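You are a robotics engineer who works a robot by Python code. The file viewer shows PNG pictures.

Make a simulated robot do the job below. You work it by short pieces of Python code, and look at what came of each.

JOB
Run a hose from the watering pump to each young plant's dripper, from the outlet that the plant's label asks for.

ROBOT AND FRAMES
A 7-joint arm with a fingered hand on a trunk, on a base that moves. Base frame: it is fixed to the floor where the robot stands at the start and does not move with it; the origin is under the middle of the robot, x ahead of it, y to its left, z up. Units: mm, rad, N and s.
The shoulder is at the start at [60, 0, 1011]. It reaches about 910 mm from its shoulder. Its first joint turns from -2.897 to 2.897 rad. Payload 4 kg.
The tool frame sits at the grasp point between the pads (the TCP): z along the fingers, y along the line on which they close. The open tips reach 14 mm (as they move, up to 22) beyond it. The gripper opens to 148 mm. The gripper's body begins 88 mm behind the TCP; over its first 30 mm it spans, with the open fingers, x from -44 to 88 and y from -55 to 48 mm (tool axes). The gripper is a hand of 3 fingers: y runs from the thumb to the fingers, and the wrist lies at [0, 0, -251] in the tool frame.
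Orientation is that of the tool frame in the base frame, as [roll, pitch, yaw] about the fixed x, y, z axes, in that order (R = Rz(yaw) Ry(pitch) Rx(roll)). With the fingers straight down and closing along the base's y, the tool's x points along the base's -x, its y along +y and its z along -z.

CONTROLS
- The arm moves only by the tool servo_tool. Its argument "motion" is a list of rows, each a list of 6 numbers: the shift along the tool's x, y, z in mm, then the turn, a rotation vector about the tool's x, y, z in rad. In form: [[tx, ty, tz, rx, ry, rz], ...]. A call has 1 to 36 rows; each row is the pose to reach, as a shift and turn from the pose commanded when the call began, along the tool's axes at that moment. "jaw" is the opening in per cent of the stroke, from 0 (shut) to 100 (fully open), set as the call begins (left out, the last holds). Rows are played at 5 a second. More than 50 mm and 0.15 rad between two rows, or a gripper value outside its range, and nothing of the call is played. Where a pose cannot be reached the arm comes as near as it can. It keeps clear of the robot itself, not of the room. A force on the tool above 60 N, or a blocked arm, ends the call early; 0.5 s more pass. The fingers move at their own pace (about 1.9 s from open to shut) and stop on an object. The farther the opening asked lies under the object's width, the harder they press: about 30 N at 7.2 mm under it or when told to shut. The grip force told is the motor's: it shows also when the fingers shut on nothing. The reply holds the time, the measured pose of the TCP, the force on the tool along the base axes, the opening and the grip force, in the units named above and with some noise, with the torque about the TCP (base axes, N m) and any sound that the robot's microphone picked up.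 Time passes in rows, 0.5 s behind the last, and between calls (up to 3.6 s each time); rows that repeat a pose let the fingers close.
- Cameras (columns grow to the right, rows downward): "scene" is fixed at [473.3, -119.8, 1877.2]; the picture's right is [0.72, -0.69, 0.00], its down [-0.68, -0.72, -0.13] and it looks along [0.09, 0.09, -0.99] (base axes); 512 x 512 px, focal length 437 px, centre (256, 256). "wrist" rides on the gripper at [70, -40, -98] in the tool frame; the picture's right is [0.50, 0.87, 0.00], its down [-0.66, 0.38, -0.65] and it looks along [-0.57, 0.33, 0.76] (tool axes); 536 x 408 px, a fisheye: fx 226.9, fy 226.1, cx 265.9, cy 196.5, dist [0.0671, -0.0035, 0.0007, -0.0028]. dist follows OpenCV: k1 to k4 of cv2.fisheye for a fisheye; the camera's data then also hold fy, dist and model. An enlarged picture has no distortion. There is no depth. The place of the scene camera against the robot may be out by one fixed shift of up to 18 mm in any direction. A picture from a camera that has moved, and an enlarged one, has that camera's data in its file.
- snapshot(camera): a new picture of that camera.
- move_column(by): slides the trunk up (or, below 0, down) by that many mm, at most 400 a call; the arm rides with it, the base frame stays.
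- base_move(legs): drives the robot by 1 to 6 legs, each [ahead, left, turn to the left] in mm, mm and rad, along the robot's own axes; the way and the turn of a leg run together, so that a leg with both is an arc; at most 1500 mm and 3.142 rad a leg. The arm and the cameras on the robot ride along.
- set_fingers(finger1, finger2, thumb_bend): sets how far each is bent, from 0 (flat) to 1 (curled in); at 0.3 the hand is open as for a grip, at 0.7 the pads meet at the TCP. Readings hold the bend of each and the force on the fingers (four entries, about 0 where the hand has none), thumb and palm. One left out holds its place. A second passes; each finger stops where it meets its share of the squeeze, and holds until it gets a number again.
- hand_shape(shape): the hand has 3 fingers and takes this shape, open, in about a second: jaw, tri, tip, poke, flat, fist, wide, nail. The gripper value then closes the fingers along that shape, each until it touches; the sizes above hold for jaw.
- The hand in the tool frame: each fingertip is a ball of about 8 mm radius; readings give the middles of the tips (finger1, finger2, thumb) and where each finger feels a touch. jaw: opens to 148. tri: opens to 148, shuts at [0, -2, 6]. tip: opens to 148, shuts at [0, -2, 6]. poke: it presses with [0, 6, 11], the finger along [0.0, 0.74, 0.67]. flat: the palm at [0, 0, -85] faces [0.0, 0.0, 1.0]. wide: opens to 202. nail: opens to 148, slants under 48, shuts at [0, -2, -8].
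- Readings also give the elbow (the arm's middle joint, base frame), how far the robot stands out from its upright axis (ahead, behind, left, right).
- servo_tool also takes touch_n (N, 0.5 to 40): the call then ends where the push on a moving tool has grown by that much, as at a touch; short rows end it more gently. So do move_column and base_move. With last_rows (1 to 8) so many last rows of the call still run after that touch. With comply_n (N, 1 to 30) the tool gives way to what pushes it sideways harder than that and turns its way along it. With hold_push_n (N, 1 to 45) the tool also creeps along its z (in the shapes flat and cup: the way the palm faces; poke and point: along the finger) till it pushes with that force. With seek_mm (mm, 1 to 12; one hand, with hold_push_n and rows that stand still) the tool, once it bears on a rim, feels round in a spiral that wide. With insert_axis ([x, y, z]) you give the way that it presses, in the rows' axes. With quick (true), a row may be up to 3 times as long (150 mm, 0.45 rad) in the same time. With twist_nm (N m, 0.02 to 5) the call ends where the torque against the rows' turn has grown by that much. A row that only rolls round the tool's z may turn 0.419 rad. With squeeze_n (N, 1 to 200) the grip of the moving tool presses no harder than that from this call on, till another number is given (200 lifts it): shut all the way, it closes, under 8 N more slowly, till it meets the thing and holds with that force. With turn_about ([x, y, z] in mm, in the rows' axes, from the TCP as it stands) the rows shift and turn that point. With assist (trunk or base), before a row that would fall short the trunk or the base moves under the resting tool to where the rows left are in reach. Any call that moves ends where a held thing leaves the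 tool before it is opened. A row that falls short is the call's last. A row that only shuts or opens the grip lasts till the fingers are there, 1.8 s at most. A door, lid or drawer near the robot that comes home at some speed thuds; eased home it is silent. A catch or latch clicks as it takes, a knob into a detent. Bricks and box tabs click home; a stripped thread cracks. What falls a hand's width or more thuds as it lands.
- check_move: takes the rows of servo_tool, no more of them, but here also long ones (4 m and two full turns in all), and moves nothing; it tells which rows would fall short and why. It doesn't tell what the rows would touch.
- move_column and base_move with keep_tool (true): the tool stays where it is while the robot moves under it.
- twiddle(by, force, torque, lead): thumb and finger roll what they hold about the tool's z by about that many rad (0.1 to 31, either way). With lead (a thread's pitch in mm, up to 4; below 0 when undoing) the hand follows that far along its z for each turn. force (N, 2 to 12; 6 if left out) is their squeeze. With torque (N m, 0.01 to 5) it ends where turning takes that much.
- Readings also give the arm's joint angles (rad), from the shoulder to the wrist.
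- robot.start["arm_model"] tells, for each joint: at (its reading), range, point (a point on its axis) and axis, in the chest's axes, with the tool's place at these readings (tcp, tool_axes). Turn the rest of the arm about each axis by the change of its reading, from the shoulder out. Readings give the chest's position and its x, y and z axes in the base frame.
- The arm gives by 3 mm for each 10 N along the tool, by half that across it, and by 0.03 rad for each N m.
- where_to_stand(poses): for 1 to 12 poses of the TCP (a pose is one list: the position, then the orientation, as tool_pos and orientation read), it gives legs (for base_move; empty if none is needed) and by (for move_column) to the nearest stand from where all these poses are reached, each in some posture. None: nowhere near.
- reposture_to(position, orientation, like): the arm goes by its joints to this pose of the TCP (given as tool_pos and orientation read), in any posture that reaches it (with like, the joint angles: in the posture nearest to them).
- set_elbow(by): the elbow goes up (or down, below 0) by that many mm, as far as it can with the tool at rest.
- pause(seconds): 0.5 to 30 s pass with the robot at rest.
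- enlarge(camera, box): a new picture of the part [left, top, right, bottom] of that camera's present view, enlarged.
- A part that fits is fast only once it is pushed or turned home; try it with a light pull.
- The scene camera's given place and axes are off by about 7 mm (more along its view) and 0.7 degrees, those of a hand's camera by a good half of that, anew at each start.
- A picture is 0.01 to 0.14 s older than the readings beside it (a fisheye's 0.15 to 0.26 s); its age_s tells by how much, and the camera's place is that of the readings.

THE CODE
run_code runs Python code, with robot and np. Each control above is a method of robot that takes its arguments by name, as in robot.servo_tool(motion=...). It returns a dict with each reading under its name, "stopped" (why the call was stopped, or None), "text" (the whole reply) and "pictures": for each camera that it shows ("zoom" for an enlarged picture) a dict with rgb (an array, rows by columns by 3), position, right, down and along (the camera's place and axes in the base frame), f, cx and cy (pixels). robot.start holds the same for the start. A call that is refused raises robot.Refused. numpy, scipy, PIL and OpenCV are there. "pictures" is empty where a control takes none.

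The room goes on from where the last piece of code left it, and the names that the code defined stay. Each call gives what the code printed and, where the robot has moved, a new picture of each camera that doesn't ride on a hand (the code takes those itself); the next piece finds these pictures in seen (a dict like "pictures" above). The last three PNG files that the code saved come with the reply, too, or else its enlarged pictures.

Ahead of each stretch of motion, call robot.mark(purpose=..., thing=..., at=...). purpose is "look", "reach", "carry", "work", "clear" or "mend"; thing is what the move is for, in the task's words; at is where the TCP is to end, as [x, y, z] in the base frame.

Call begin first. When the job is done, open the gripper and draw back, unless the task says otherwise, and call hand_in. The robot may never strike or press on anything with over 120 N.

Request:
begin()

```text
The code runs in /workdir/runs/start0.
time: 0.0
tool_pos: [251.7, -226.4, 1054.8]
orientation: [3.141, 0.001, -3.14]
contact_force: [-0.5, 0.5, 0.8]
ft_torque: [0.0, 0.04, -0.04]
opening: 147.9
grip_force: 0.0
shape: jaw
bend: [0.3, 0.3, 0.3]
finger forces: [0.0, 0.0, 0.1, 0.0, 0.0, 0.0]
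fingertips: [[71.0, 40.4, 5.8], [-71.0, 41.3, 5.8], [0.1, -82.3, 5.6]]
joint angles: [0.005, -0.258, -0.71, 2.0, -0.173, 1.342, -2.231]
elbow: [-0.2, -27.2, 1341.5]
trunk travel left (down, up): [-446.0, 144.0]
robot x, y, heading: [-0.3, -2.0, -0.002]
stands out: [335.0, 285.0, 318.0, 317.0]
chest position: [0.5, 0.3, 1011.2]
chest axes: [[1.0, 0.0, 0.0], [0.0, 1.0, 0.0], [0.0, 0.0, 1.0]]
at 0 s; pictures: scene
```

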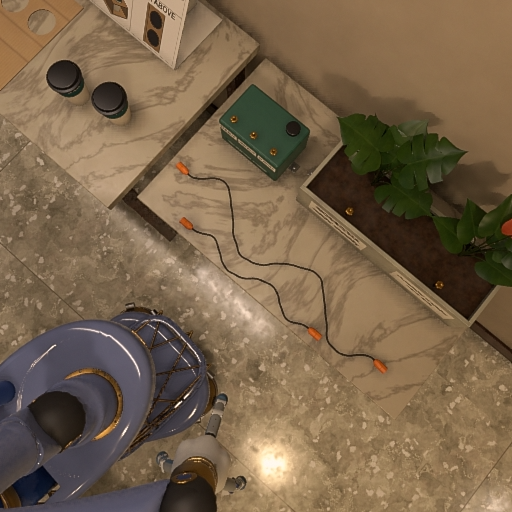

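```python
import numpy as np, json
from PIL import Image
print({k:(v if k!='pictures' else None) for k,v in robot.start.items() if k not in('text',)})
p=robot.start['pictures']['scene']
print({k:v for k,v in p.items() if k!='rgb'})
Z={}
for n,b in dict(pump=[210,75,320,185],lab1=[295,180,380,265],lab2=[380,255,465,340]).items():
    r=robot.enlarge(camera='scene',box=b)
    Z[n]=r['pictures']['zoom']
    print(n,{k:v for k,v in Z[n].items() if k!='rgb'},Z[n]['rgb'].shape)
    Image.fromarray(Z[n]['rgb']).save(n+'.png')
```

```text
{'stopped': None, 'time': 0.0, 'tool_pos': [251.7, -226.4, 1054.8], 'orientation': [3.141, 0.001, -3.14], 'contact_force': [-0.5, 0.5, 0.8], 'ft_torque': [0.0, 0.04, -0.04], 'opening': 147.9, 'grip_force': 0.0, 'shape': 'jaw', 'bend': [0.3, 0.3, 0.3], 'finger forces': [0.0, 0.0, 0.1, 0.0, 0.0, 0.0], 'fingertips': [[71.0, 40.4, 5.8], [-71.0, 41.3, 5.8], [0.1, -82.3, 5.6]], 'joint angles': [0.005, -0.258, -0.71, 2.0, -0.173, 1.342, -2.231], 'elbow': [-0.2, -27.2, 1341.5], 'trunk travel left (down, up)': [-446.0, 144.0], 'robot x, y, heading': [-0.3, -2.0, -0.002], 'stands out': [335.0, 285.0, 318.0, 317.0], 'chest position': [0.5, 0.3, 1011.2], 'chest axes': [[1.0, 0.0, 0.0], [0.0, 1.0, 0.0], [0.0, 0.0, 1.0]], 'pictures': None, 'arm_model': {'at': [0.00489, -0.25848, -0.71035, 2.00032, -0.17191, 1.34251, -2.22983], 'range': [[-2.86234, 2.86234], [-1.46608, 2.05949], [-2.56563, 2.56563], [0.03491, 2.56563], [-2.86234, 2.86234], [-2.00713, 2.00713], [-3.00197, 3.00197]], 'point': [[60.0, 0.0, -161.7], [60.0, 0.0, 0.2], [34.2, 0.1, 97.8], [0.6, -23.5, 332.7], [82.9, -95.2, 344.3], [252.2, -226.4, 294.5], [252.2, -226.4, 224.5]], 'axis': [[0.0, 0.0, -1.0], [0.0048, 1.0, 0.0], [-0.2556, 0.0012, 0.9668], [0.6341, 0.7551, 0.1667], [0.77, -0.5965, -0.2264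], [0.6125, 0.7905, 0.0001], [0.0, 0.0001, -1.0]], 'slides': [False, False, False, False, False, False, False], 'tcp': [252.3, -226.4, 43.8], 'tool_axes': [[-1.0, 0.0002, 0.0], [0.0002, 1.0, 0.0001], [0.0, 0.0001, -1.0]]}}
{'position': array([ 473.3, -119.8, 1877.2]), 'right': array([ 0.7238, -0.69  ,  0.    ]), 'down': array([-0.6845, -0.718 , -0.1261]), 'along': array([ 0.087 ,  0.0913, -0.992 ]), 'f': 436.6, 'cx': 256.0, 'cy': 256.0, 'age_s': 0.053}
pump {'position': array([ 473.3, -119.8, 1877.2]), 'right': array([ 0.7238, -0.69  ,  0.    ]), 'down': array([-0.6845, -0.718 , -0.1261]), 'along': array([ 0.087 ,  0.0913, -0.992 ]), 'f': 2031.9, 'cx': 214.1, 'cy': 842.5, 'age_s': 0.053} (512, 512, 3)
lab1 {'position': array([ 473.3, -119.8, 1877.2]), 'right': array([ 0.7238, -0.69  ,  0.    ]), 'down': array([-0.6845, -0.718 , -0.1261]), 'along': array([ 0.087 ,  0.0913, -0.992 ]), 'f': 2629.6, 'cx': -234.9, 'cy': 457.8, 'age_s': 0.053} (512, 512, 3)
lab2 {'position': array([ 473.3, -119.8, 1877.2]), 'right': array([ 0.7238, -0.69  ,  0.    ]), 'down': array([-0.6845, -0.718 , -0.1261]), 'along': array([ 0.087 ,  0.0913, -0.992 ]), 'f': 2629.6, 'cx': -746.9, 'cy': 6.0, 'age_s': 0.053} (512, 512, 3)
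at 0 s; pictures: pump.png, lab1.png, lab2.png
```

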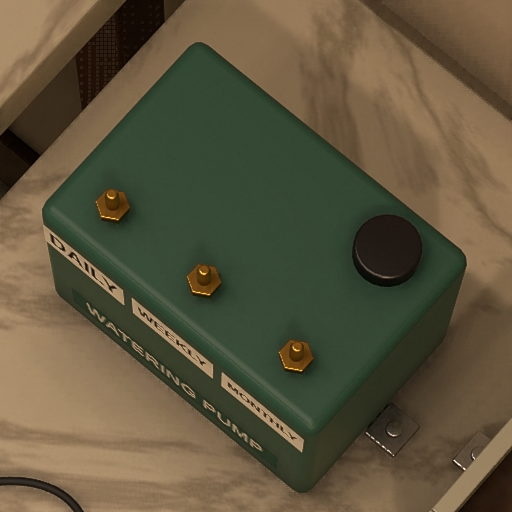

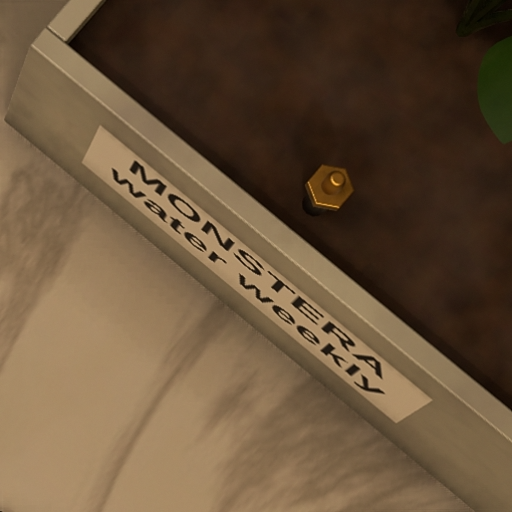

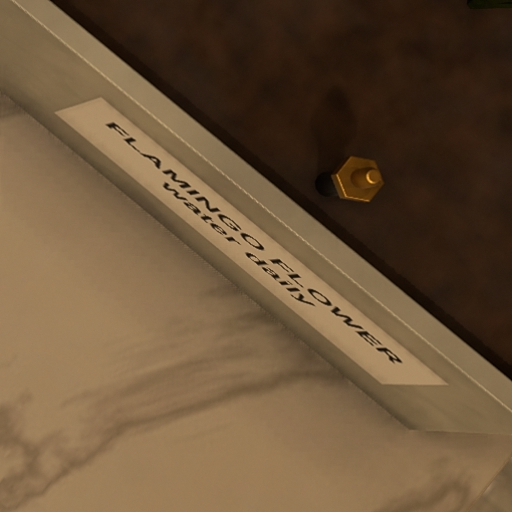

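```python
for n,b in dict(e1=[160,150,245,235],e2=[300,305,400,405],mid=[160,150,400,390]).items():
    r=robot.enlarge(camera='scene',box=b)
    Z[n]=r['pictures']['zoom']
    print(n,{k:v for k,v in Z[n].items() if k!='rgb'},Z[n]['rgb'].shape)
    Image.fromarray(Z[n]['rgb']).save(n+'.png')
```

```text
e1 {'position': array([ 473.3, -119.8, 1877.2]), 'right': array([ 0.7238, -0.69  ,  0.    ]), 'down': array([-0.6845, -0.718 , -0.1261]), 'along': array([ 0.087 ,  0.0913, -0.992 ]), 'f': 2629.6, 'cx': 578.3, 'cy': 638.5, 'age_s': 0.053} (512, 512, 3)
e2 {'position': array([ 473.3, -119.8, 1877.2]), 'right': array([ 0.7238, -0.69  ,  0.    ]), 'down': array([-0.6845, -0.718 , -0.1261]), 'along': array([ 0.087 ,  0.0913, -0.992 ]), 'f': 2235.1, 'cx': -225.3, 'cy': -250.9, 'age_s': 0.053} (512, 512, 3)
mid {'position': array([ 473.3, -119.8, 1877.2]), 'right': array([ 0.7238, -0.69  ,  0.    ]), 'down': array([-0.6845, -0.718 , -0.1261]), 'along': array([ 0.087 ,  0.0913, -0.992 ]), 'f': 931.3, 'cx': 204.8, 'cy': 226.1, 'age_s': 0.053} (512, 512, 3)
at 0 s; pictures: e1.png, e2.png, mid.png
```

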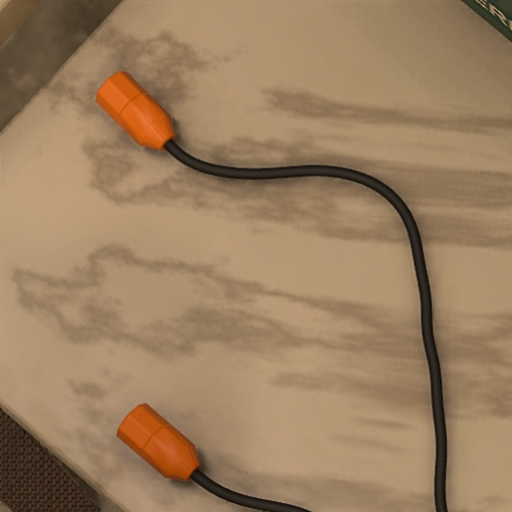

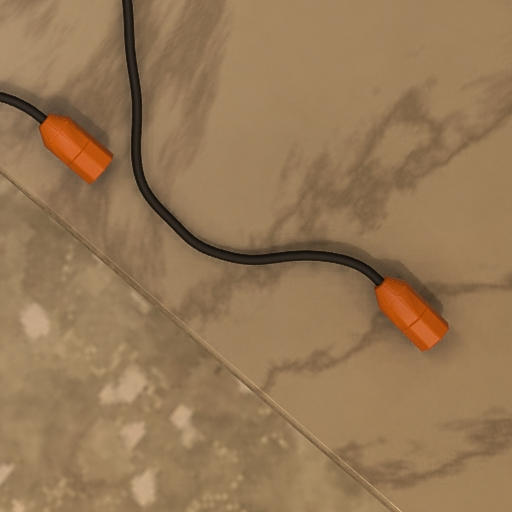

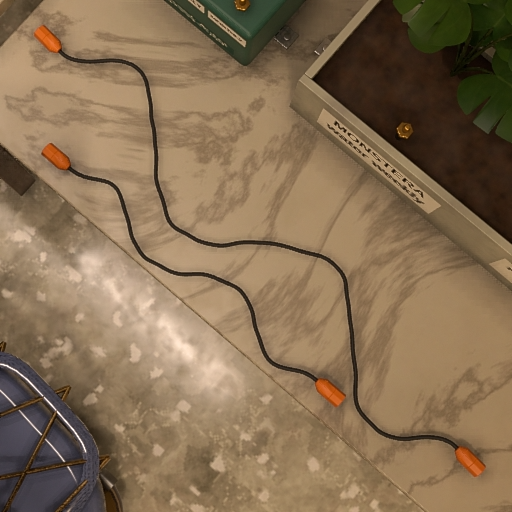

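```python
r=robot.snapshot(camera='wrist')
W0=r['pictures']['wrist']
print({k:v for k,v in W0.items() if k!='rgb'})
Image.fromarray(W0['rgb']).resize((1072,816),Image.LANCZOS).save('w0.png')
r=robot.enlarge(camera='scene',box=[292,100,512,320])
Z['pl']=r['pictures']['zoom']
Image.fromarray(Z['pl']['rgb']).resize((1024,1024),Image.LANCZOS).save('pl.png')
r=robot.snapshot(camera='scene')
S0=r['pictures']['scene']
Image.fromarray(S0['rgb']).resize((1024,1024),Image.LANCZOS).save('s0.png')
```

```text
{'position': array([ 182.4, -268.8, 1153.4]), 'right': array([-4.997e-01,  8.662e-01, -8.000e-04]), 'down': array([0.6563, 0.3793, 0.6523]), 'along': array([ 0.5653,  0.3254, -0.758 ]), 'f': 226.9, 'cx': 265.9, 'cy': 196.5, 'fy': 226.1, 'dist': array([ 0.0671, -0.0035,  0.0007, -0.0028]), 'model': 'fisheye', 'age_s': 0.237}
at 0 s; pictures: w0.png, pl.png, s0.png
```

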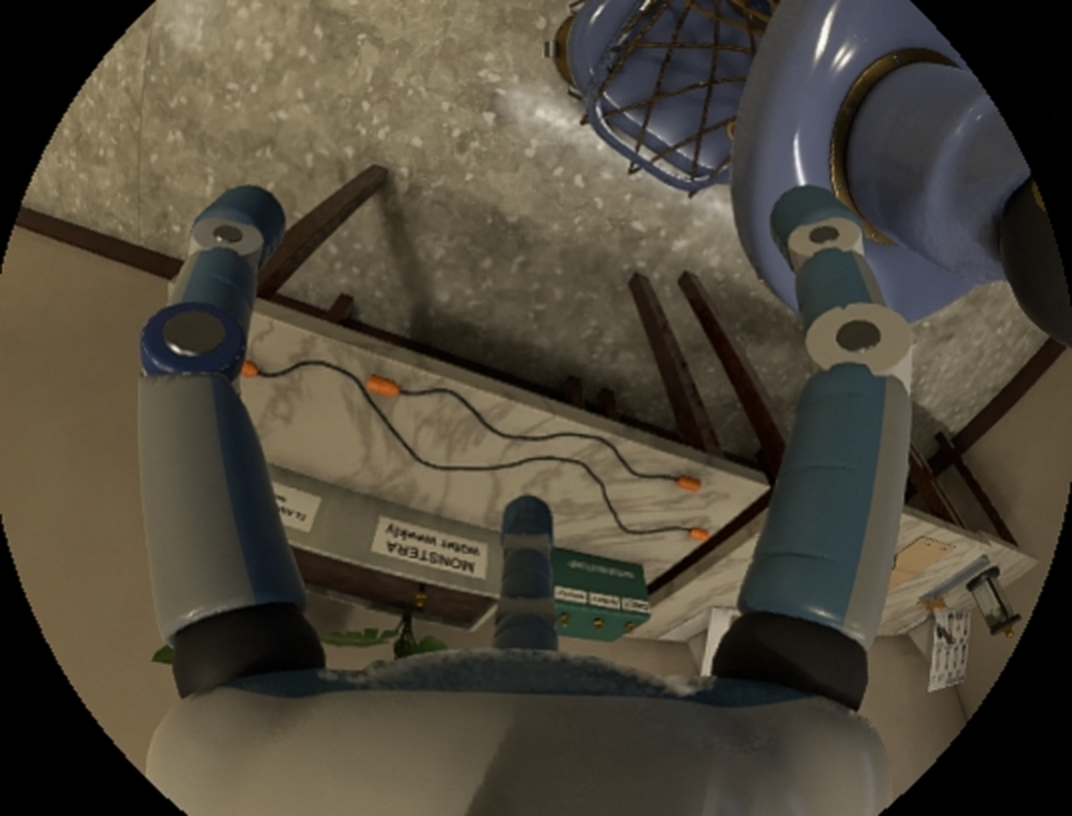

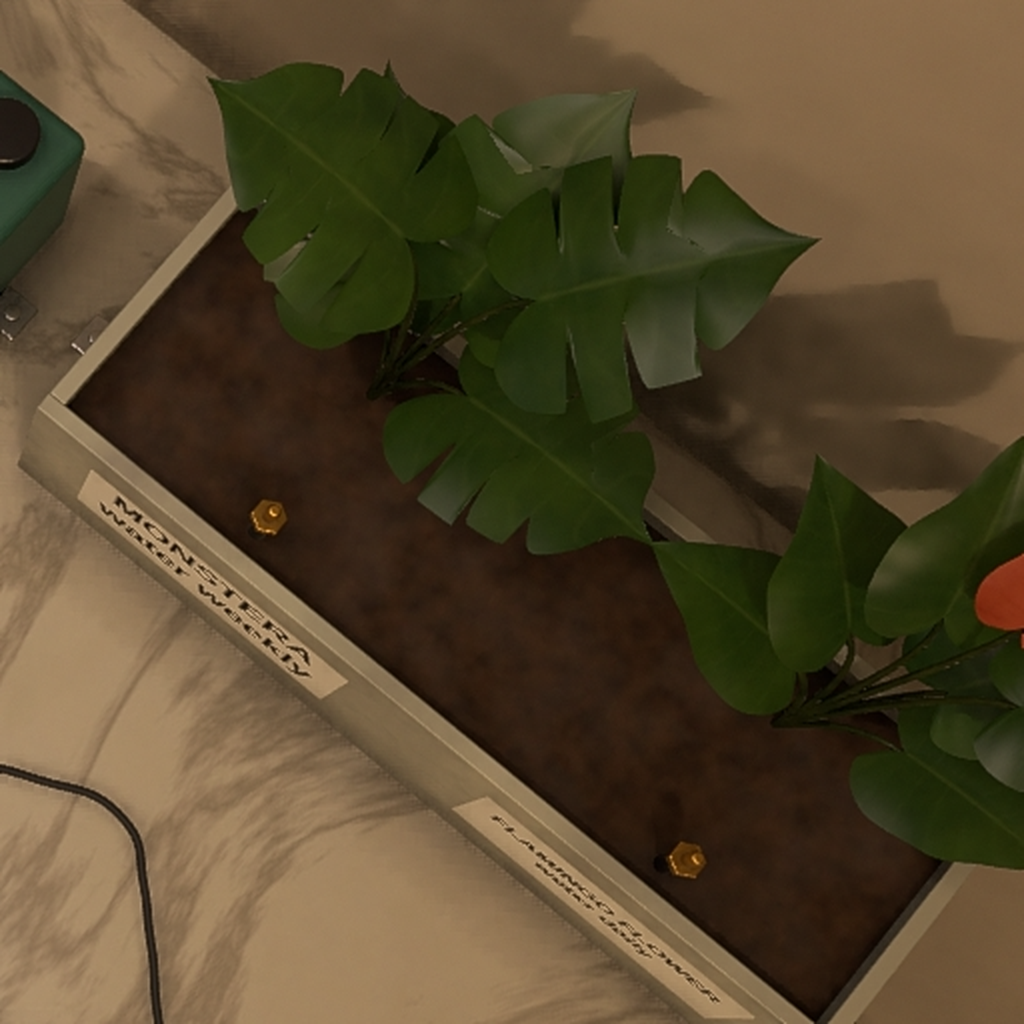

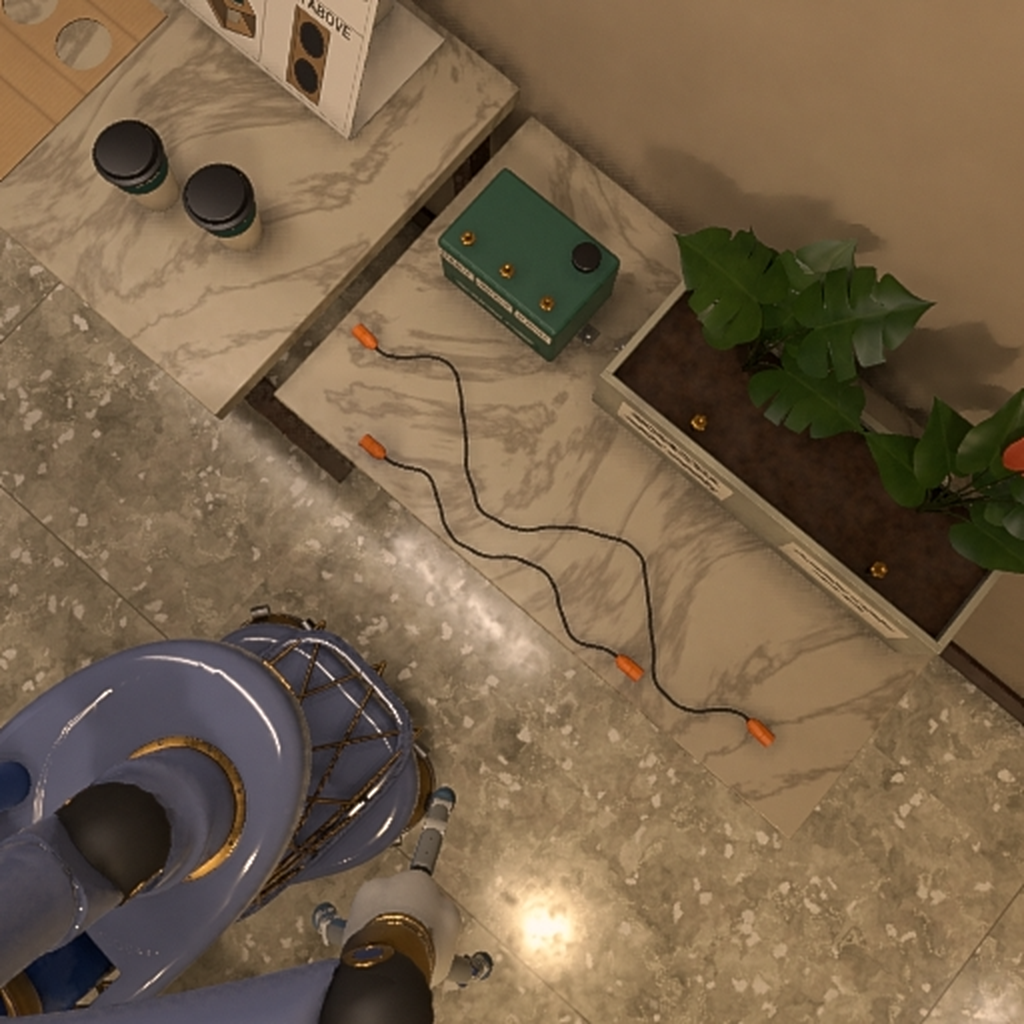

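```python
import cv2
from scipy.spatial.transform import Rotation as Rot
def ray(P,u,v):
    if P.get('model')=='fisheye':
        K=np.array([[P['f'],0,P['cx']],[0,P['fy'],P['cy']],[0,0,1.]])
        xd=(u-P['cx'])/P['f']; yd=(v-P['cy'])/P['fy']
        td=np.hypot(xd,yd); th=td
        k=P['dist']
        for i in range(30):
            th=td/(1+k[0]*th**2+k[1]*th**4+k[2]*th**6+k[3]*th**8)
        s=np.sin(th)/td if td>1e-9 else 1
        d=np.array([xd*s,yd*s,np.cos(th)])
    else:
        d=np.array([(u-P['cx'])/P['f'],(v-P['cy'])/P.get('fy',P['f']),1.])
    w=d[0]*np.array(P['right'])+d[1]*np.array(P['down'])+d[2]*np.array(P['along'])
    return np.array(P['position'],float),w/np.linalg.norm(w)
def proj(P,X):
    d=np.array(X,float)-P['position']
    c=np.array([d@P['right'],d@P['down'],d@P['along']])
    if P.get('model')=='fisheye':
        r=np.hypot(c[0],c[1]); th=np.arctan2(r,c[2]); k=P['dist']
        td=th*(1+k[0]*th**2+k[1]*th**4+k[2]*th**6+k[3]*th**8)
        return np.array([P['cx']+P['f']*td*c[0]/r,P['cy']+P['fy']*td*c[1]/r])
    return np.array([P['cx']+P['f']*c[0]/c[2],P['cy']+P.get('fy',P['f'])*c[1]/c[2]])
def atz(P,u,v,z):
    o,d=ray(P,u,v); return o+d*(z-o[2])/d[2]
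def tri(*obs):
    A=np.zeros((3,3));b=np.zeros(3);rs=[ray(*o) for o in obs]
    for o,d in rs:
        M=np.eye(3)-np.outer(d,d);A+=M;b+=M@o
    X=np.linalg.solve(A,b)
    return X,[round(float(np.linalg.norm(np.cross(X-o,d))),1) for o,d in rs]
np.set_printoptions(precision=3,suppress=True)
def zoom(cam,box,name,scale=1):
    r=robot.enlarge(camera=cam,box=[int(b) for b in box]); P=r['pictures']['zoom']; Z[name]=P
    im=Image.fromarray(P['rgb'])
    if scale!=1: im=im.resize((int(im.width*scale),int(im.height*scale)),Image.LANCZOS)
    im.save(name+'.png'); return P
for n,b in dict(wa=[265,230,365,330],wb=[115,160,215,260],wc=[150,240,250,340]).items():
    P=zoom('wrist',b,n); print({k:v for k,v in P.items() if k!='rgb'},P['rgb'].shape)
```

```text
{'position': array([ 182.4, -268.8, 1153.4]), 'right': array([-0.5  ,  0.866, -0.001]), 'down': array([0.656, 0.379, 0.652]), 'along': array([ 0.565,  0.325, -0.758]), 'f': 986.9, 'cx': 17.3, 'cy': -147.2, 'age_s': 0.237} (536, 536, 3)
{'position': array([ 182.4, -268.8, 1153.4]), 'right': array([-0.5  ,  0.866, -0.001]), 'down': array([0.656, 0.379, 0.652]), 'along': array([ 0.565,  0.325, -0.758]), 'f': 978.3, 'cx': 758.2, 'cy': 198.1, 'age_s': 0.237} (536, 536, 3)
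{'position': array([ 182.4, -268.8, 1153.4]), 'right': array([-0.5  ,  0.866, -0.001]), 'down': array([0.656, 0.379, 0.652]), 'along': array([ 0.565,  0.325, -0.758]), 'f': 921.5, 'cx': 588.2, 'cy': -179.5, 'age_s': 0.237} (536, 536, 3)
at 0 s; pictures: wa.png, wb.png, wc.png
```

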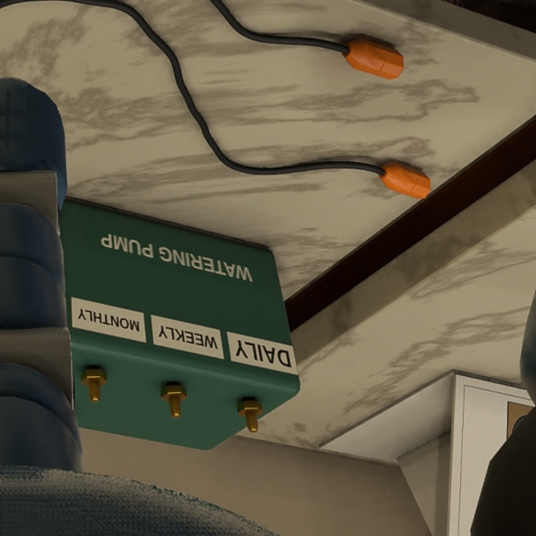

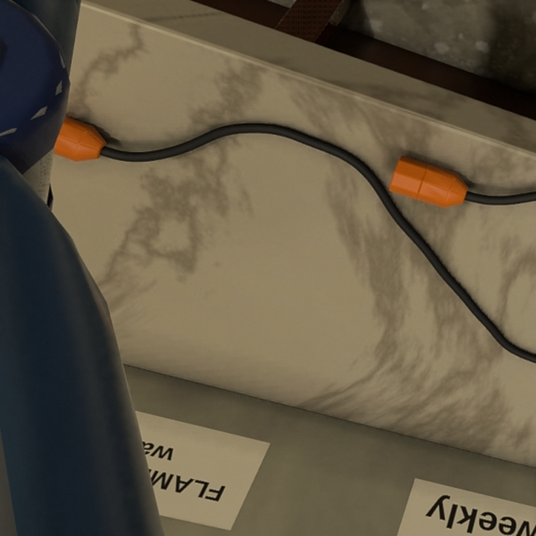

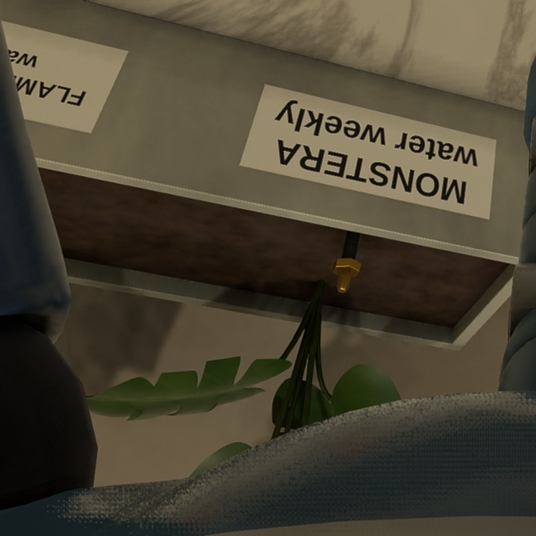

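```python
T={}
T['daily_tip']=tri((Z['pump'],111,194),(Z['wa'],253,429))
T['weekly_tip']=tri((Z['pump'],204,269),(Z['wa'],176,414))
T['monthly_tip']=tri((Z['pump'],297,346),(Z['wa'],95,398))
T['daily_hex']=tri((Z['pump'],112,206),(Z['wa'],250,408))
T['weekly_hex']=tri((Z['pump'],204,280),(Z['wa'],174,393))
T['mon_tip']=tri((Z['lab1'],337,180),(Z['wc'],343,290))
T['mon_hex']=tri((Z['lab1'],329,188),(Z['wc'],347,269))
T['L1_back']=tri((Z['e1'],168,145),(Z['wa'],384,172))
T['L1_front']=tri((Z['e1'],109,85),(Z['wa'],428,187))
T['S1_back']=tri((Z['e1'],194,474),(Z['wa'],348,49))
T['S1_front']=tri((Z['e1'],131,418),(Z['wa'],400,66))
T['S2_back']=tri((Z['e2'],44,121),(Z['wb'],467,197))
T['S2_front']=tri((Z['e2'],103,170),(Z['wb'],396,174))
T['L2_back']=tri((Z['e2'],381,283),(Z['wb'],103,151))
T['pumpcorner_bot']=tri((Z['pump'],59,296),(Z['wa'],272,248))
T['planter_top_corner']=tri((Z['lab1'],31,46),(Z['wc'],518,263))
T['lab_corner']=tri((Z['lab1'],397,422),(Z['wc'],266,85))
T['lab_corner2']=tri((Z['lab1'],433,402),(Z['wc'],240,165))
T['flab_corner']=tri((Z['lab2'],54,113),(Z['wc'],128,51))
T['flab_corner2']=tri((Z['lab2'],102,97),(Z['wc'],92,133))
T['table_corner']=tri((S0,274/2,393/2),(W0,769/2,487/2))
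for k,v in T.items(): print(k,v)
```

```text
daily_tip (array([750.503, 247.283, 894.902]), [0.3, 0.3])
weekly_tip (array([757.307, 186.325, 894.106]), [0.5, 0.5])
monthly_tip (array([763.438, 124.899, 893.441]), [0.6, 0.6])
daily_hex (array([750.162, 247.282, 881.493]), [0.3, 0.3])
weekly_hex (array([757.015, 186.262, 880.859]), [0.6, 0.6])
mon_tip (array([ 787.672, -101.417,  904.33 ]), [1.5, 1.5])
mon_hex (array([ 787.481, -101.403,  891.329]), [1.3, 1.3])
L1_back (array([589.34 , 259.623, 777.404]), [0.6, 0.6])
L1_front (array([587.863, 297.6  , 778.45 ]), [1.9, 1.9])
S1_back (array([499.893, 145.779, 775.966]), [0.4, 0.4])
S1_front (array([495.997, 182.594, 777.35 ]), [1.5, 1.5])
S2_back (array([ 538.239, -238.062,  775.995]), [2.8, 2.8])
S2_front (array([ 542.698, -274.239,  774.65 ]), [3.2, 3.2])
L2_back (array([ 603.101, -404.928,  771.869]), [3.9, 3.9])
pumpcorner_bot (array([721.988, 270.531, 770.23 ]), [1.1, 1.1])
planter_top_corner (array([751.333,  12.072, 876.599]), [6.6, 6.6])
lab_corner (array([ 768.332, -188.265,  793.955]), [2.4, 2.4])
lab_corner2 (array([ 768.326, -188.897,  852.653]), [2.1, 2.1])
flab_corner (array([ 777.025, -278.516,  792.876]), [2.3, 2.3])
flab_corner2 (array([ 778.747, -278.225,  851.313]), [2.5, 2.5])
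table_corner (array([454.888, 309.994, 764.582]), [1.2, 1.2])
at 0 s; pictures: none, as the robot has not moved
```

```python
def orange(P):
    im=P['rgb'].astype(float); r,g,b=im[...,0],im[...,1],im[...,2]
    return ((r>1.7*g)&(r>3.0*b)&(r>70)).astype(np.uint8)
def sockets(P,z,minarea=300):
    m=orange(P); n,lab,st,cen=cv2.connectedComponentsWithStats(m); out=[]
    for i in range(1,n):
        if st[i,4]<minarea: continue
        vs,us=np.nonzero(lab==i); X=np.array([atz(P,u+.5,v+.5,z) for u,v in zip(us,vs)])[:,:2]
        c=X.mean(0); w,V=np.linalg.eigh(np.cov((X-c).T)); a=V[:,1]; b=np.array([-a[1],a[0]])
        t=(X-c)@a; q=(X-c)@b
        if np.mean(t**3)>0: a=-a;t=-t
        out.append(dict(c=c,s=a,t=(t.min(),t.max()),w=(q.min(),q.max())))
    return out
for n in('e1','e2'):
    for s in sockets(Z[n],776): print(n,s)
Ls=[(60,50),(80,60),(125,62),(145,78),(153,130),(157,180),(170,225),(200,243),(225,245),(270,241),(325,256),(345,277),(352,340),(357,405),(375,428),(400,439),(435,436),(458,449)]
Ss=[(68,166),(85,176),(112,182),(124,205),(135,245),(155,265),(180,274),(210,275),(240,288),(253,315),(262,350),(278,366),(305,372),(319,381)]
for L in(Ls,Ss):
    X=np.array([atz(Z['mid'],u,v,770) for u,v in L]); print(np.linalg.norm(np.diff(X,axis=0),axis=1).sum()); print(X[:,:2].round().tolist())
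print('fl tip',atz(Z['lab2'],373,177,904),'fl hex',atz(Z['lab2'],357,179,892))
for nm,(u,v) in dict(a=(42,210),b=(200,42),c=(467,258),d=(315,428)).items(): print('pump',nm,atz(Z['pump'],u,v,876))
print('rim',atz(Z['lab1'],31,46,875),atz(Z['lab1'],512,448,875),atz(Z['lab1'],512,412,875),atz(Z['lab2'],0,22,875),atz(Z['lab2'],512,432,875))
print('table edge',atz(Z['e2'],0,172,767),atz(Z['e2'],398,512,767),atz(S0,395,418,767))
AM=robot.start['arm_model']
q0=np.array(AM['at']);QR=np.array(AM['range']);PT=np.array(AM['point']);AX=np.array(AM['axis']);AX/=np.linalg.norm(AX,axis=1)[:,None]
print(AM['tool_axes'])
```

```text
e1 {'c': array([589.997, 280.413]), 's': array([-0.009,  1.   ]), 't': (np.float64(-20.826509694567594), np.float64(19.055612318277607)), 'w': (np.float64(-9.174551467662639), np.float64(9.23438289239561))}
e1 {'c': array([498.38 , 165.447]), 's': array([-0.098,  0.995]), 't': (np.float64(-20.203106814129576), np.float64(18.374224650907546)), 'w': (np.float64(-9.314729422556713), np.float64(9.305560890239775))}
e2 {'c': array([ 541.018, -260.224]), 's': array([ 0.103, -0.995]), 't': (np.float64(-19.769127048829866), np.float64(17.953748354585816)), 'w': (np.float64(-9.422850351149414), np.float64(9.391769715735132))}
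e2 {'c': array([ 602.52 , -427.713]), 's': array([ 0.022, -1.   ]), 't': (np.float64(-20.58640854383771), np.float64(18.829984973365466)), 'w': (np.float64(-9.472792087970356), np.float64(9.382249280547427))}
814.1896172859462
[[592.0, 263.0], [601.0, 236.0], [640.0, 196.0], [643.0, 165.0], [606.0, 111.0], [567.0, 62.0], [541.0, 12.0], [552.0, -29.0], [572.0, -51.0], [614.0, -85.0], [649.0, -143.0], [649.0, -177.0], [603.0, -236.0], [554.0, -293.0], [550.0, -327.0], [562.0, -356.0], [594.0, -381.0], [603.0, -410.0]]
435.71079073233733
[[501.0, 149.0], [508.0, 126.0], [526.0, 98.0], [518.0, 68.0], [494.0, 23.0], [495.0, -11.0], [509.0, -39.0], [534.0, -65.0], [550.0, -100.0], [538.0, -134.0], [518.0, -171.0], [518.0, -197.0], [536.0, -224.0], [541.0, -243.0]]
fl tip [ 814.573 -362.321  904.   ] fl hex [ 813.898 -361.691  892.   ]
pump a [724.212 272.427 876.   ]
pump b [846.919 282.834 876.   ]
pump c [865.087 102.246 876.   ]
pump d [745.368  91.061 876.   ]
rim [748.919  18.295 875.   ] [ 771.612 -222.906  875.   ] [ 781.621 -213.134  875.   ] [ 764.46  -229.889  875.   ] [ 792.664 -471.559  875.   ]
table edge [ 506.574 -244.501  767.   ] [ 532.516 -491.131  767.   ] [ 541.115 -541.727  767.   ]
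[[-1.0, 0.0002, 0.0], [0.0002, 1.0, 0.0001], [0.0, 0.0001, -1.0]]
at 0 s; pictures: none, as the robot has not moved
```

```python
zoom('scene',[140,385,260,505],'hand',1.5)
zoom('wrist',[340,70,490,220],'f1',1.5)
zoom('wrist',[215,235,315,335],'th',1.5)
```

```text
at 0 s; pictures: hand.png, f1.png, th.png
```

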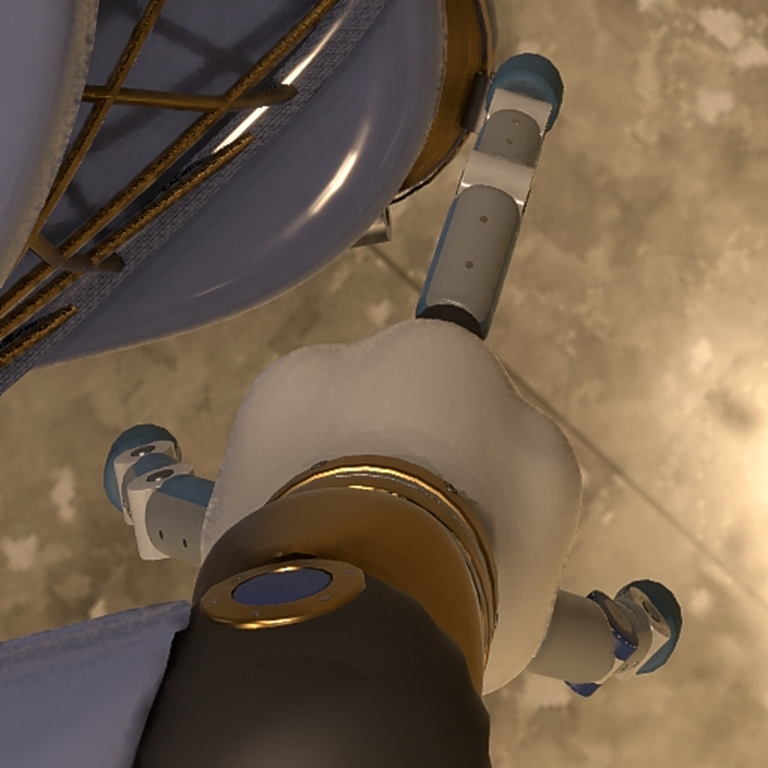

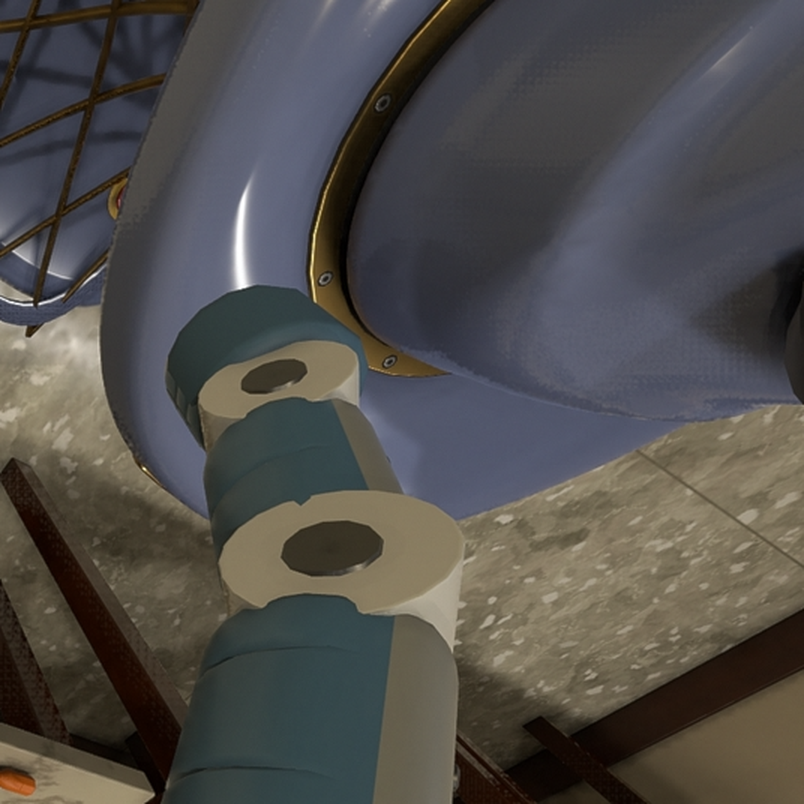

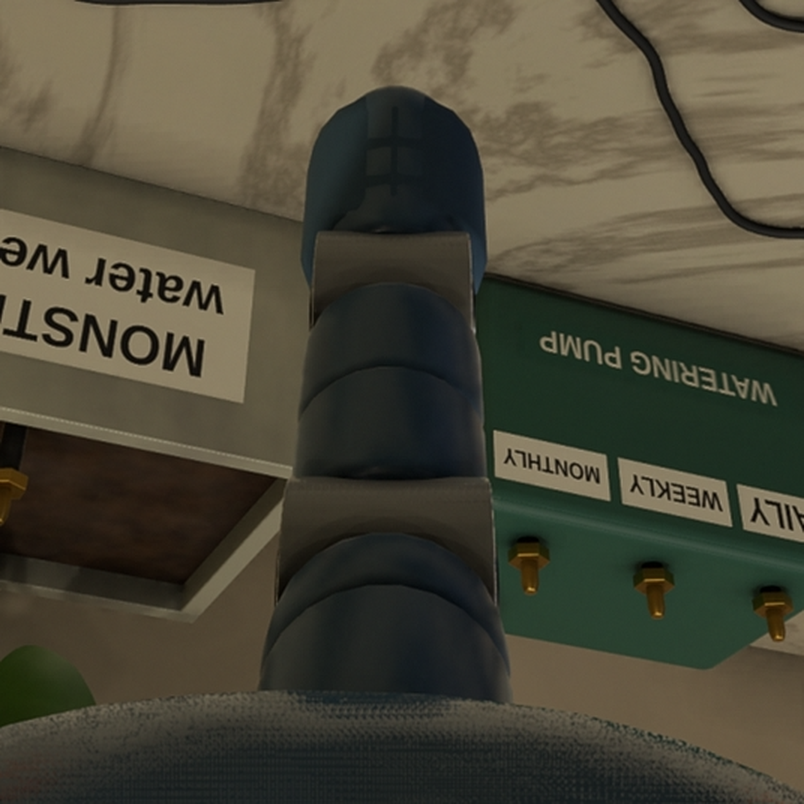

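```python
from scipy.spatial.transform import Slerp
from scipy.interpolate import CubicSpline, PchipInterpolator
def unit(v): v=np.array(v,float); return v/np.linalg.norm(v)
def Rm(o): return Rot.from_euler('xyz',o).as_matrix()
def rv(v): return Rot.from_rotvec(v).as_matrix()
ST=dict(p=np.array(robot.start['tool_pos']),R=Rm(robot.start['orientation']),last=robot.start)
def rows_from(p0,R0,poses):
    return [list(map(float,np.r_[R0.T@(p-p0),Rot.from_matrix(R0.T@R).as_rotvec()])) for p,R in poses]
def plan(wps,p0=None,R0=None,vmax=44,wmax=0.13,ease=True,nmin=1):
    """smooth path through waypoints [(p,R),...]; returns poses per row"""
    p0=ST['p'] if p0 is None else p0; R0=ST['R'] if R0 is None else R0
    P=np.array([p0]+[w[0] for w in wps],float); Rs=Rot.from_matrix([R0]+[w[1] for w in wps])
    d=np.maximum(np.linalg.norm(np.diff(P,axis=0),axis=1)/vmax,(Rs[:-1].inv()*Rs[1:]).magnitude()/wmax)+1e-6
    t=np.r_[0,np.cumsum(d)]
    f=PchipInterpolator(t,P) if len(P)>2 else (lambda x:P[0]+np.outer(x/t[-1],P[1]-P[0]))
    sl=Slerp(t,Rs)
    tt=np.linspace(0,t[-1],600); PP=f(tt); RR=sl(tt)
    ds=np.maximum(np.linalg.norm(np.diff(PP,axis=0),axis=1)/vmax,(RR[:-1].inv()*RR[1:]).magnitude()/wmax)+1e-9
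    s=np.r_[0,np.cumsum(ds)]
    n=max(nmin,int(np.ceil(s[-1]+(2 if ease else 0))))
    while True:
        v=np.ones(n)
        if ease and n>=4: v[0]=v[-1]=0.3; v[1]=v[-2]=0.75
        elif ease and n==3: v[0]=v[-1]=0.6
        if s[-1]/v.sum()<=1.0001: break
        n+=1
    u=np.cumsum(v)/v.sum()*s[-1]; ti=np.clip(np.interp(u,s,tt),0,t[-1])
    return list(zip(f(ti),sl(ti).as_matrix()))
KEYS=['time','tool_pos','orientation','contact_force','ft_torque','opening','grip_force','bend','finger forces','fingertips','joint angles']
def show(r):
    print(r['text'])
def upd(r,cmd=None):
    ST['last']=r; pm=np.array(r['tool_pos']); Rme=Rm(r['orientation'])
    if cmd is not None and not r['stopped']:
        ST['p'],ST['R']=np.array(cmd[0]),np.array(cmd[1])
    elif cmd is not None or r.get('stopped'):
        ST['p'],ST['R']=pm,Rme
    print('meas-cmd',pm-ST['p'],Rot.from_matrix(Rme@ST['R'].T).as_rotvec())
def run(poses,**kw):
    r=robot.servo_tool(motion=rows_from(ST['p'],ST['R'],poses),**kw); show(r); upd(r,poses[-1]); return r
def go(wps,vmax=44,wmax=0.13,ease=True,**kw):
    return run(plan(wps,vmax=vmax,wmax=wmax,ease=ease),**kw)
# socket frame: columns (back direction a, side b, down-at-pickup c); tool = socket frame * G
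def G(phi,roll): return rv([0,-phi,0])@rv([roll,0,0])
def Fpick(s):
    a=-unit([s[0],s[1],0]); c=np.array([0,0,-1.]); return np.c_[a,np.cross(c,a),c]
def Fins(yaw):
    a=np.array([0,0,1.]); c=np.array([np.cos(yaw),np.sin(yaw),0]); return np.c_[a,np.cross(c,a),c]
PHI=np.radians(15);ROLL=np.radians(6)
print(G(PHI,ROLL)); print('tool axes at insertion',Fins(0)@G(PHI,ROLL))
def fk(q,chest=np.array([0.5,0.3,1011.2])):
    R=np.eye(3);t=np.zeros(3);ax=[];pt=[]
    for i in range(7):
        ax.append(R@AX[i]);pt.append(R@PT[i]+t+chest)
        Ri=rv(AX[i]*(q[i]-q0[i])); t=R@(PT[i]-Ri@PT[i])+t; R=R@Ri
    return R@np.array(AM['tcp'])+t+chest,R@np.array(AM['tool_axes']).T,np.array(ax),np.array(pt)
def track(q,poses,chest=np.array([0.5,0.3,1011.2]),verbose=False):
    q=np.array(q,float);mx=0;worst=0
    for p,R in poses:
        qo=q.copy()
        for it in range(40):
            pp,RR,ax,pt=fk(q,chest); e=np.r_[(p-pp)/300,Rot.from_matrix(R@RR.T).as_rotvec()]
            if np.linalg.norm(e)<1e-4:break
            J=np.r_[np.cross(ax,pp-pt).T/300,ax.T]
            q=np.clip(q+np.clip(J.T@np.linalg.solve(J@J.T+1e-3*np.eye(6),e),-.1,.1),QR[:,0],QR[:,1])
        mx=max(mx,np.abs(q-qo).max());worst=max(worst,np.linalg.norm(e))
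    return q,round(mx,2),round(worst,4),fk(q,chest)[3][3].round()
g=G(PHI,ROLL)
seq=[('S2',[541,-260,830],Fpick([.103,-.995])@g),('mon',[788,-101,935],Fins(0.2)@g),('S1',[498,165,800],Fpick([-.098,.995])@g),('wk',[757,186,925],Fins(-.5)@g),
('L1',[590,280,800],Fpick([0,1])@g),('dl',[750,247,925],Fins(-.5)@g),('L2',[602,-428,800],Fpick([0,-1])@g),('fl',[814,-362,935],Fins(-.15)@g)]
q=q0;p,R=ST['p'],ST['R']
for n,pp,RR in seq:
    ps=plan([(np.array(pp,float),RR)],p,R); res=track(q,ps); q=res[0]; print(n,len(ps),*res); p,R=ps[-1]
r=robot.check_move(motion=rows_from(ST['p'],ST['R'],[(np.array(a[1],float),a[2]) for a in seq[:4]])); print(r['text'])
```

```text
[[ 0.966 -0.027 -0.257]
 [ 0.     0.995 -0.105]
 [ 0.259  0.101  0.961]]
tool axes at insertion [[ 0.259  0.101  0.961]
 [ 0.    -0.995  0.105]
 [ 0.966 -0.027 -0.257]]
S2 14 [-0.087  0.872 -0.73   1.467  0.322  0.931 -0.704] 0.13 0.0001 [ 337.    0. 1207.]
mon 18 [ 0.379  0.846  0.059  1.53   2.132  0.741 -0.921] 0.18 0.0001 [ 318. -100. 1207.]
S1 19 [ 0.29   0.654  0.655  1.953  2.862 -0.513  0.38 ] 0.14 0.0001 [ 285.  -44. 1261.]
wk 16 [-0.655  0.927 -0.194  1.417  1.393 -0.829  0.825] 0.11 0.0001 [ 295.  172. 1185.]
L1 17 [-0.052  0.901  0.567  1.42   2.785 -0.727  0.645] 0.12 0.0 [ 342.   35. 1196.]
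dl 17 [-0.724  0.999 -0.165  1.259  1.534 -0.901  0.687] 0.1 0.0 [ 291.  196. 1163.]
L2 21 [ 0.569  1.47   0.115  0.177 -0.387  1.505 -0.567] 0.34 0.0821 [ 348. -179. 1009.]
fl 19 [ 0.977  1.313  0.959  0.943  0.835  0.167 -0.261] 0.26 0.2938 [ 270. -257. 1077.]
every row is in reach
fingertips at the last pose, as now bent (base frame): [[764.0, 136.0, 990.0], [731.0, 154.0, 853.0], [795.0, 258.0, 925.0]]
at 0 s; pictures: scene
```

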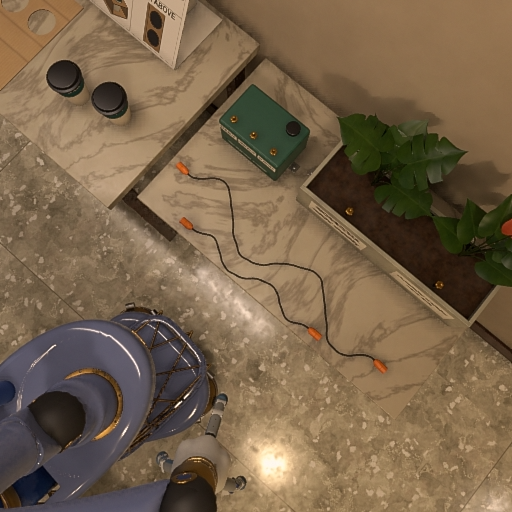

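```python
S2c=np.array([541.0,-260.0,776.]);S2s=unit([.103,-.995,0])
Rg=Fpick(S2s)@g
pg=S2c-Rg@np.array([0,-11.5,10])
robot.mark(purpose='reach',thing='short hose, dripper end',at=pg.tolist())
r=go([(np.array([470,-245,940.]),Slerp([0,1],Rot.from_matrix([ST['R'],Rg]))(0.72).as_matrix()),(pg+[0,5,60],Rg)],jaw=45)
PICS={}
def snap(name,scale=2):
    r=robot.snapshot(camera='wrist'); P=r['pictures']['wrist']; P['tool_pos']=np.array(r['tool_pos']);P['R']=Rm(r['orientation']);P['tips']=np.array(r['fingertips']);PICS[name]=P
    Image.fromarray(P['rgb']).resize((536*scale,408*scale),Image.LANCZOS).save(name+'.png'); return P
P=snap('h1')
print(P['position'],P['R'].T@(P['position']-P['tool_pos']))
```

```text
time: 3.5
tool_pos: [553.0, -251.8, 843.5]
orientation: [-3.03, 0.261, 1.674]
contact_force: [0.3, -0.4, 0.2]
ft_torque: [0.01, 0.0, 0.03]
opening: 66.0
grip_force: 0.0
shape: jaw
bend: [0.52, 0.52, 0.52]
finger forces: [0.0, 0.0, 0.0, 0.0, 0.0, 0.0]
fingertips: [[35.8, 21.2, 5.7], [-36.2, 19.8, 6.6], [0.1, -41.3, 6.2]]
joint angles: [-0.059, 0.848, -0.66, 1.408, 0.236, 0.984, -0.623]
elbow: [330.5, -7.8, 1212.3]
joints allow a turn about the tool's z of: [4.189, -2.967]
trunk travel left (down, up): [-446.0, 144.0]
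robot x, y, heading: [-0.3, -2.0, -0.002]
stands out: [629.0, 285.0, 318.0, 305.0]
chest position: [0.6, 0.3, 1010.7]
chest axes: [[1.0, 0.0, -0.0001], [0.0, 1.0, 0.0], [0.0001, 0.0, 1.0]]
meas-cmd [-0.183 -0.336 -0.945] [ 0.     0.007 -0.002]
Traceback (most recent call last):
  File "code9", line 11, in <module>
    P=snap('h1')
  File "code9", line 9, in snap
    r=robot.snapshot(camera='wrist'); P=r['pictures']['wrist']; P['tool_pos']=np.array(r['tool_pos']);P['R']=Rm(r['orientation']);P['tips']=np.array(r['fingertips']);PICS[name]=P
                                                                                       ~^^^^^^^^^^^^
KeyError: 'tool_pos'
at 3 s; pictures: scene
```

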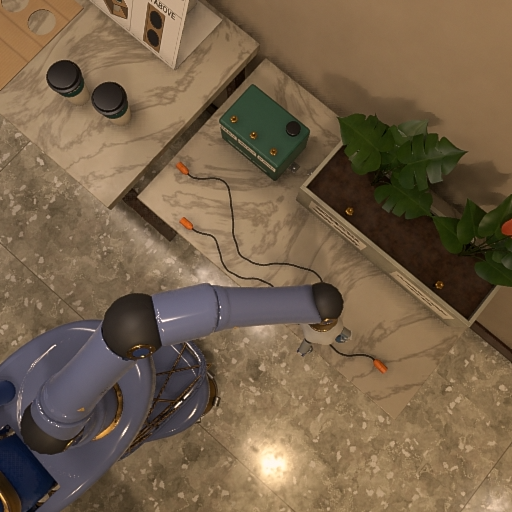

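```python
def snap(name,scale=2):
    r=robot.snapshot(camera='wrist'); P=r['pictures']['wrist']; l=ST['last']
    P['tool_pos']=np.array(l['tool_pos']);P['R']=Rm(l['orientation']);P['tips']=np.array(l['fingertips']);PICS[name]=P
    Image.fromarray(P['rgb']).resize((536*scale,408*scale),Image.LANCZOS).save(name+'.png'); return P
P=snap('h1')
print(P['position'],P['R'].T@(P['position']-P['tool_pos']),[P['R'].T@P[k] for k in('right','down','along')])
print(proj(P,S2c),[proj(P,P['tool_pos']+P['R']@t) for t in P['tips']])
c=proj(P,S2c)
zoom('wrist',[c[0]-45,c[1]-45,c[0]+45,c[1]+45],'h1s',1.5)
zoom('wrist',[166,110,366,310],'h1t',1.5)
```

```text
[ 514.3 -160.5  924.2] [ 70.766 -40.314 -98.554] [array([0.5  , 0.866, 0.001]), array([-0.655,  0.379, -0.654]), array([-0.567,  0.326,  0.757])]
[266.57  124.268] [array([332.314, 155.982]), array([264.043, 230.342]), array([199.294, 154.938])]
at 3 s; pictures: h1.png, h1s.png, h1t.png
```

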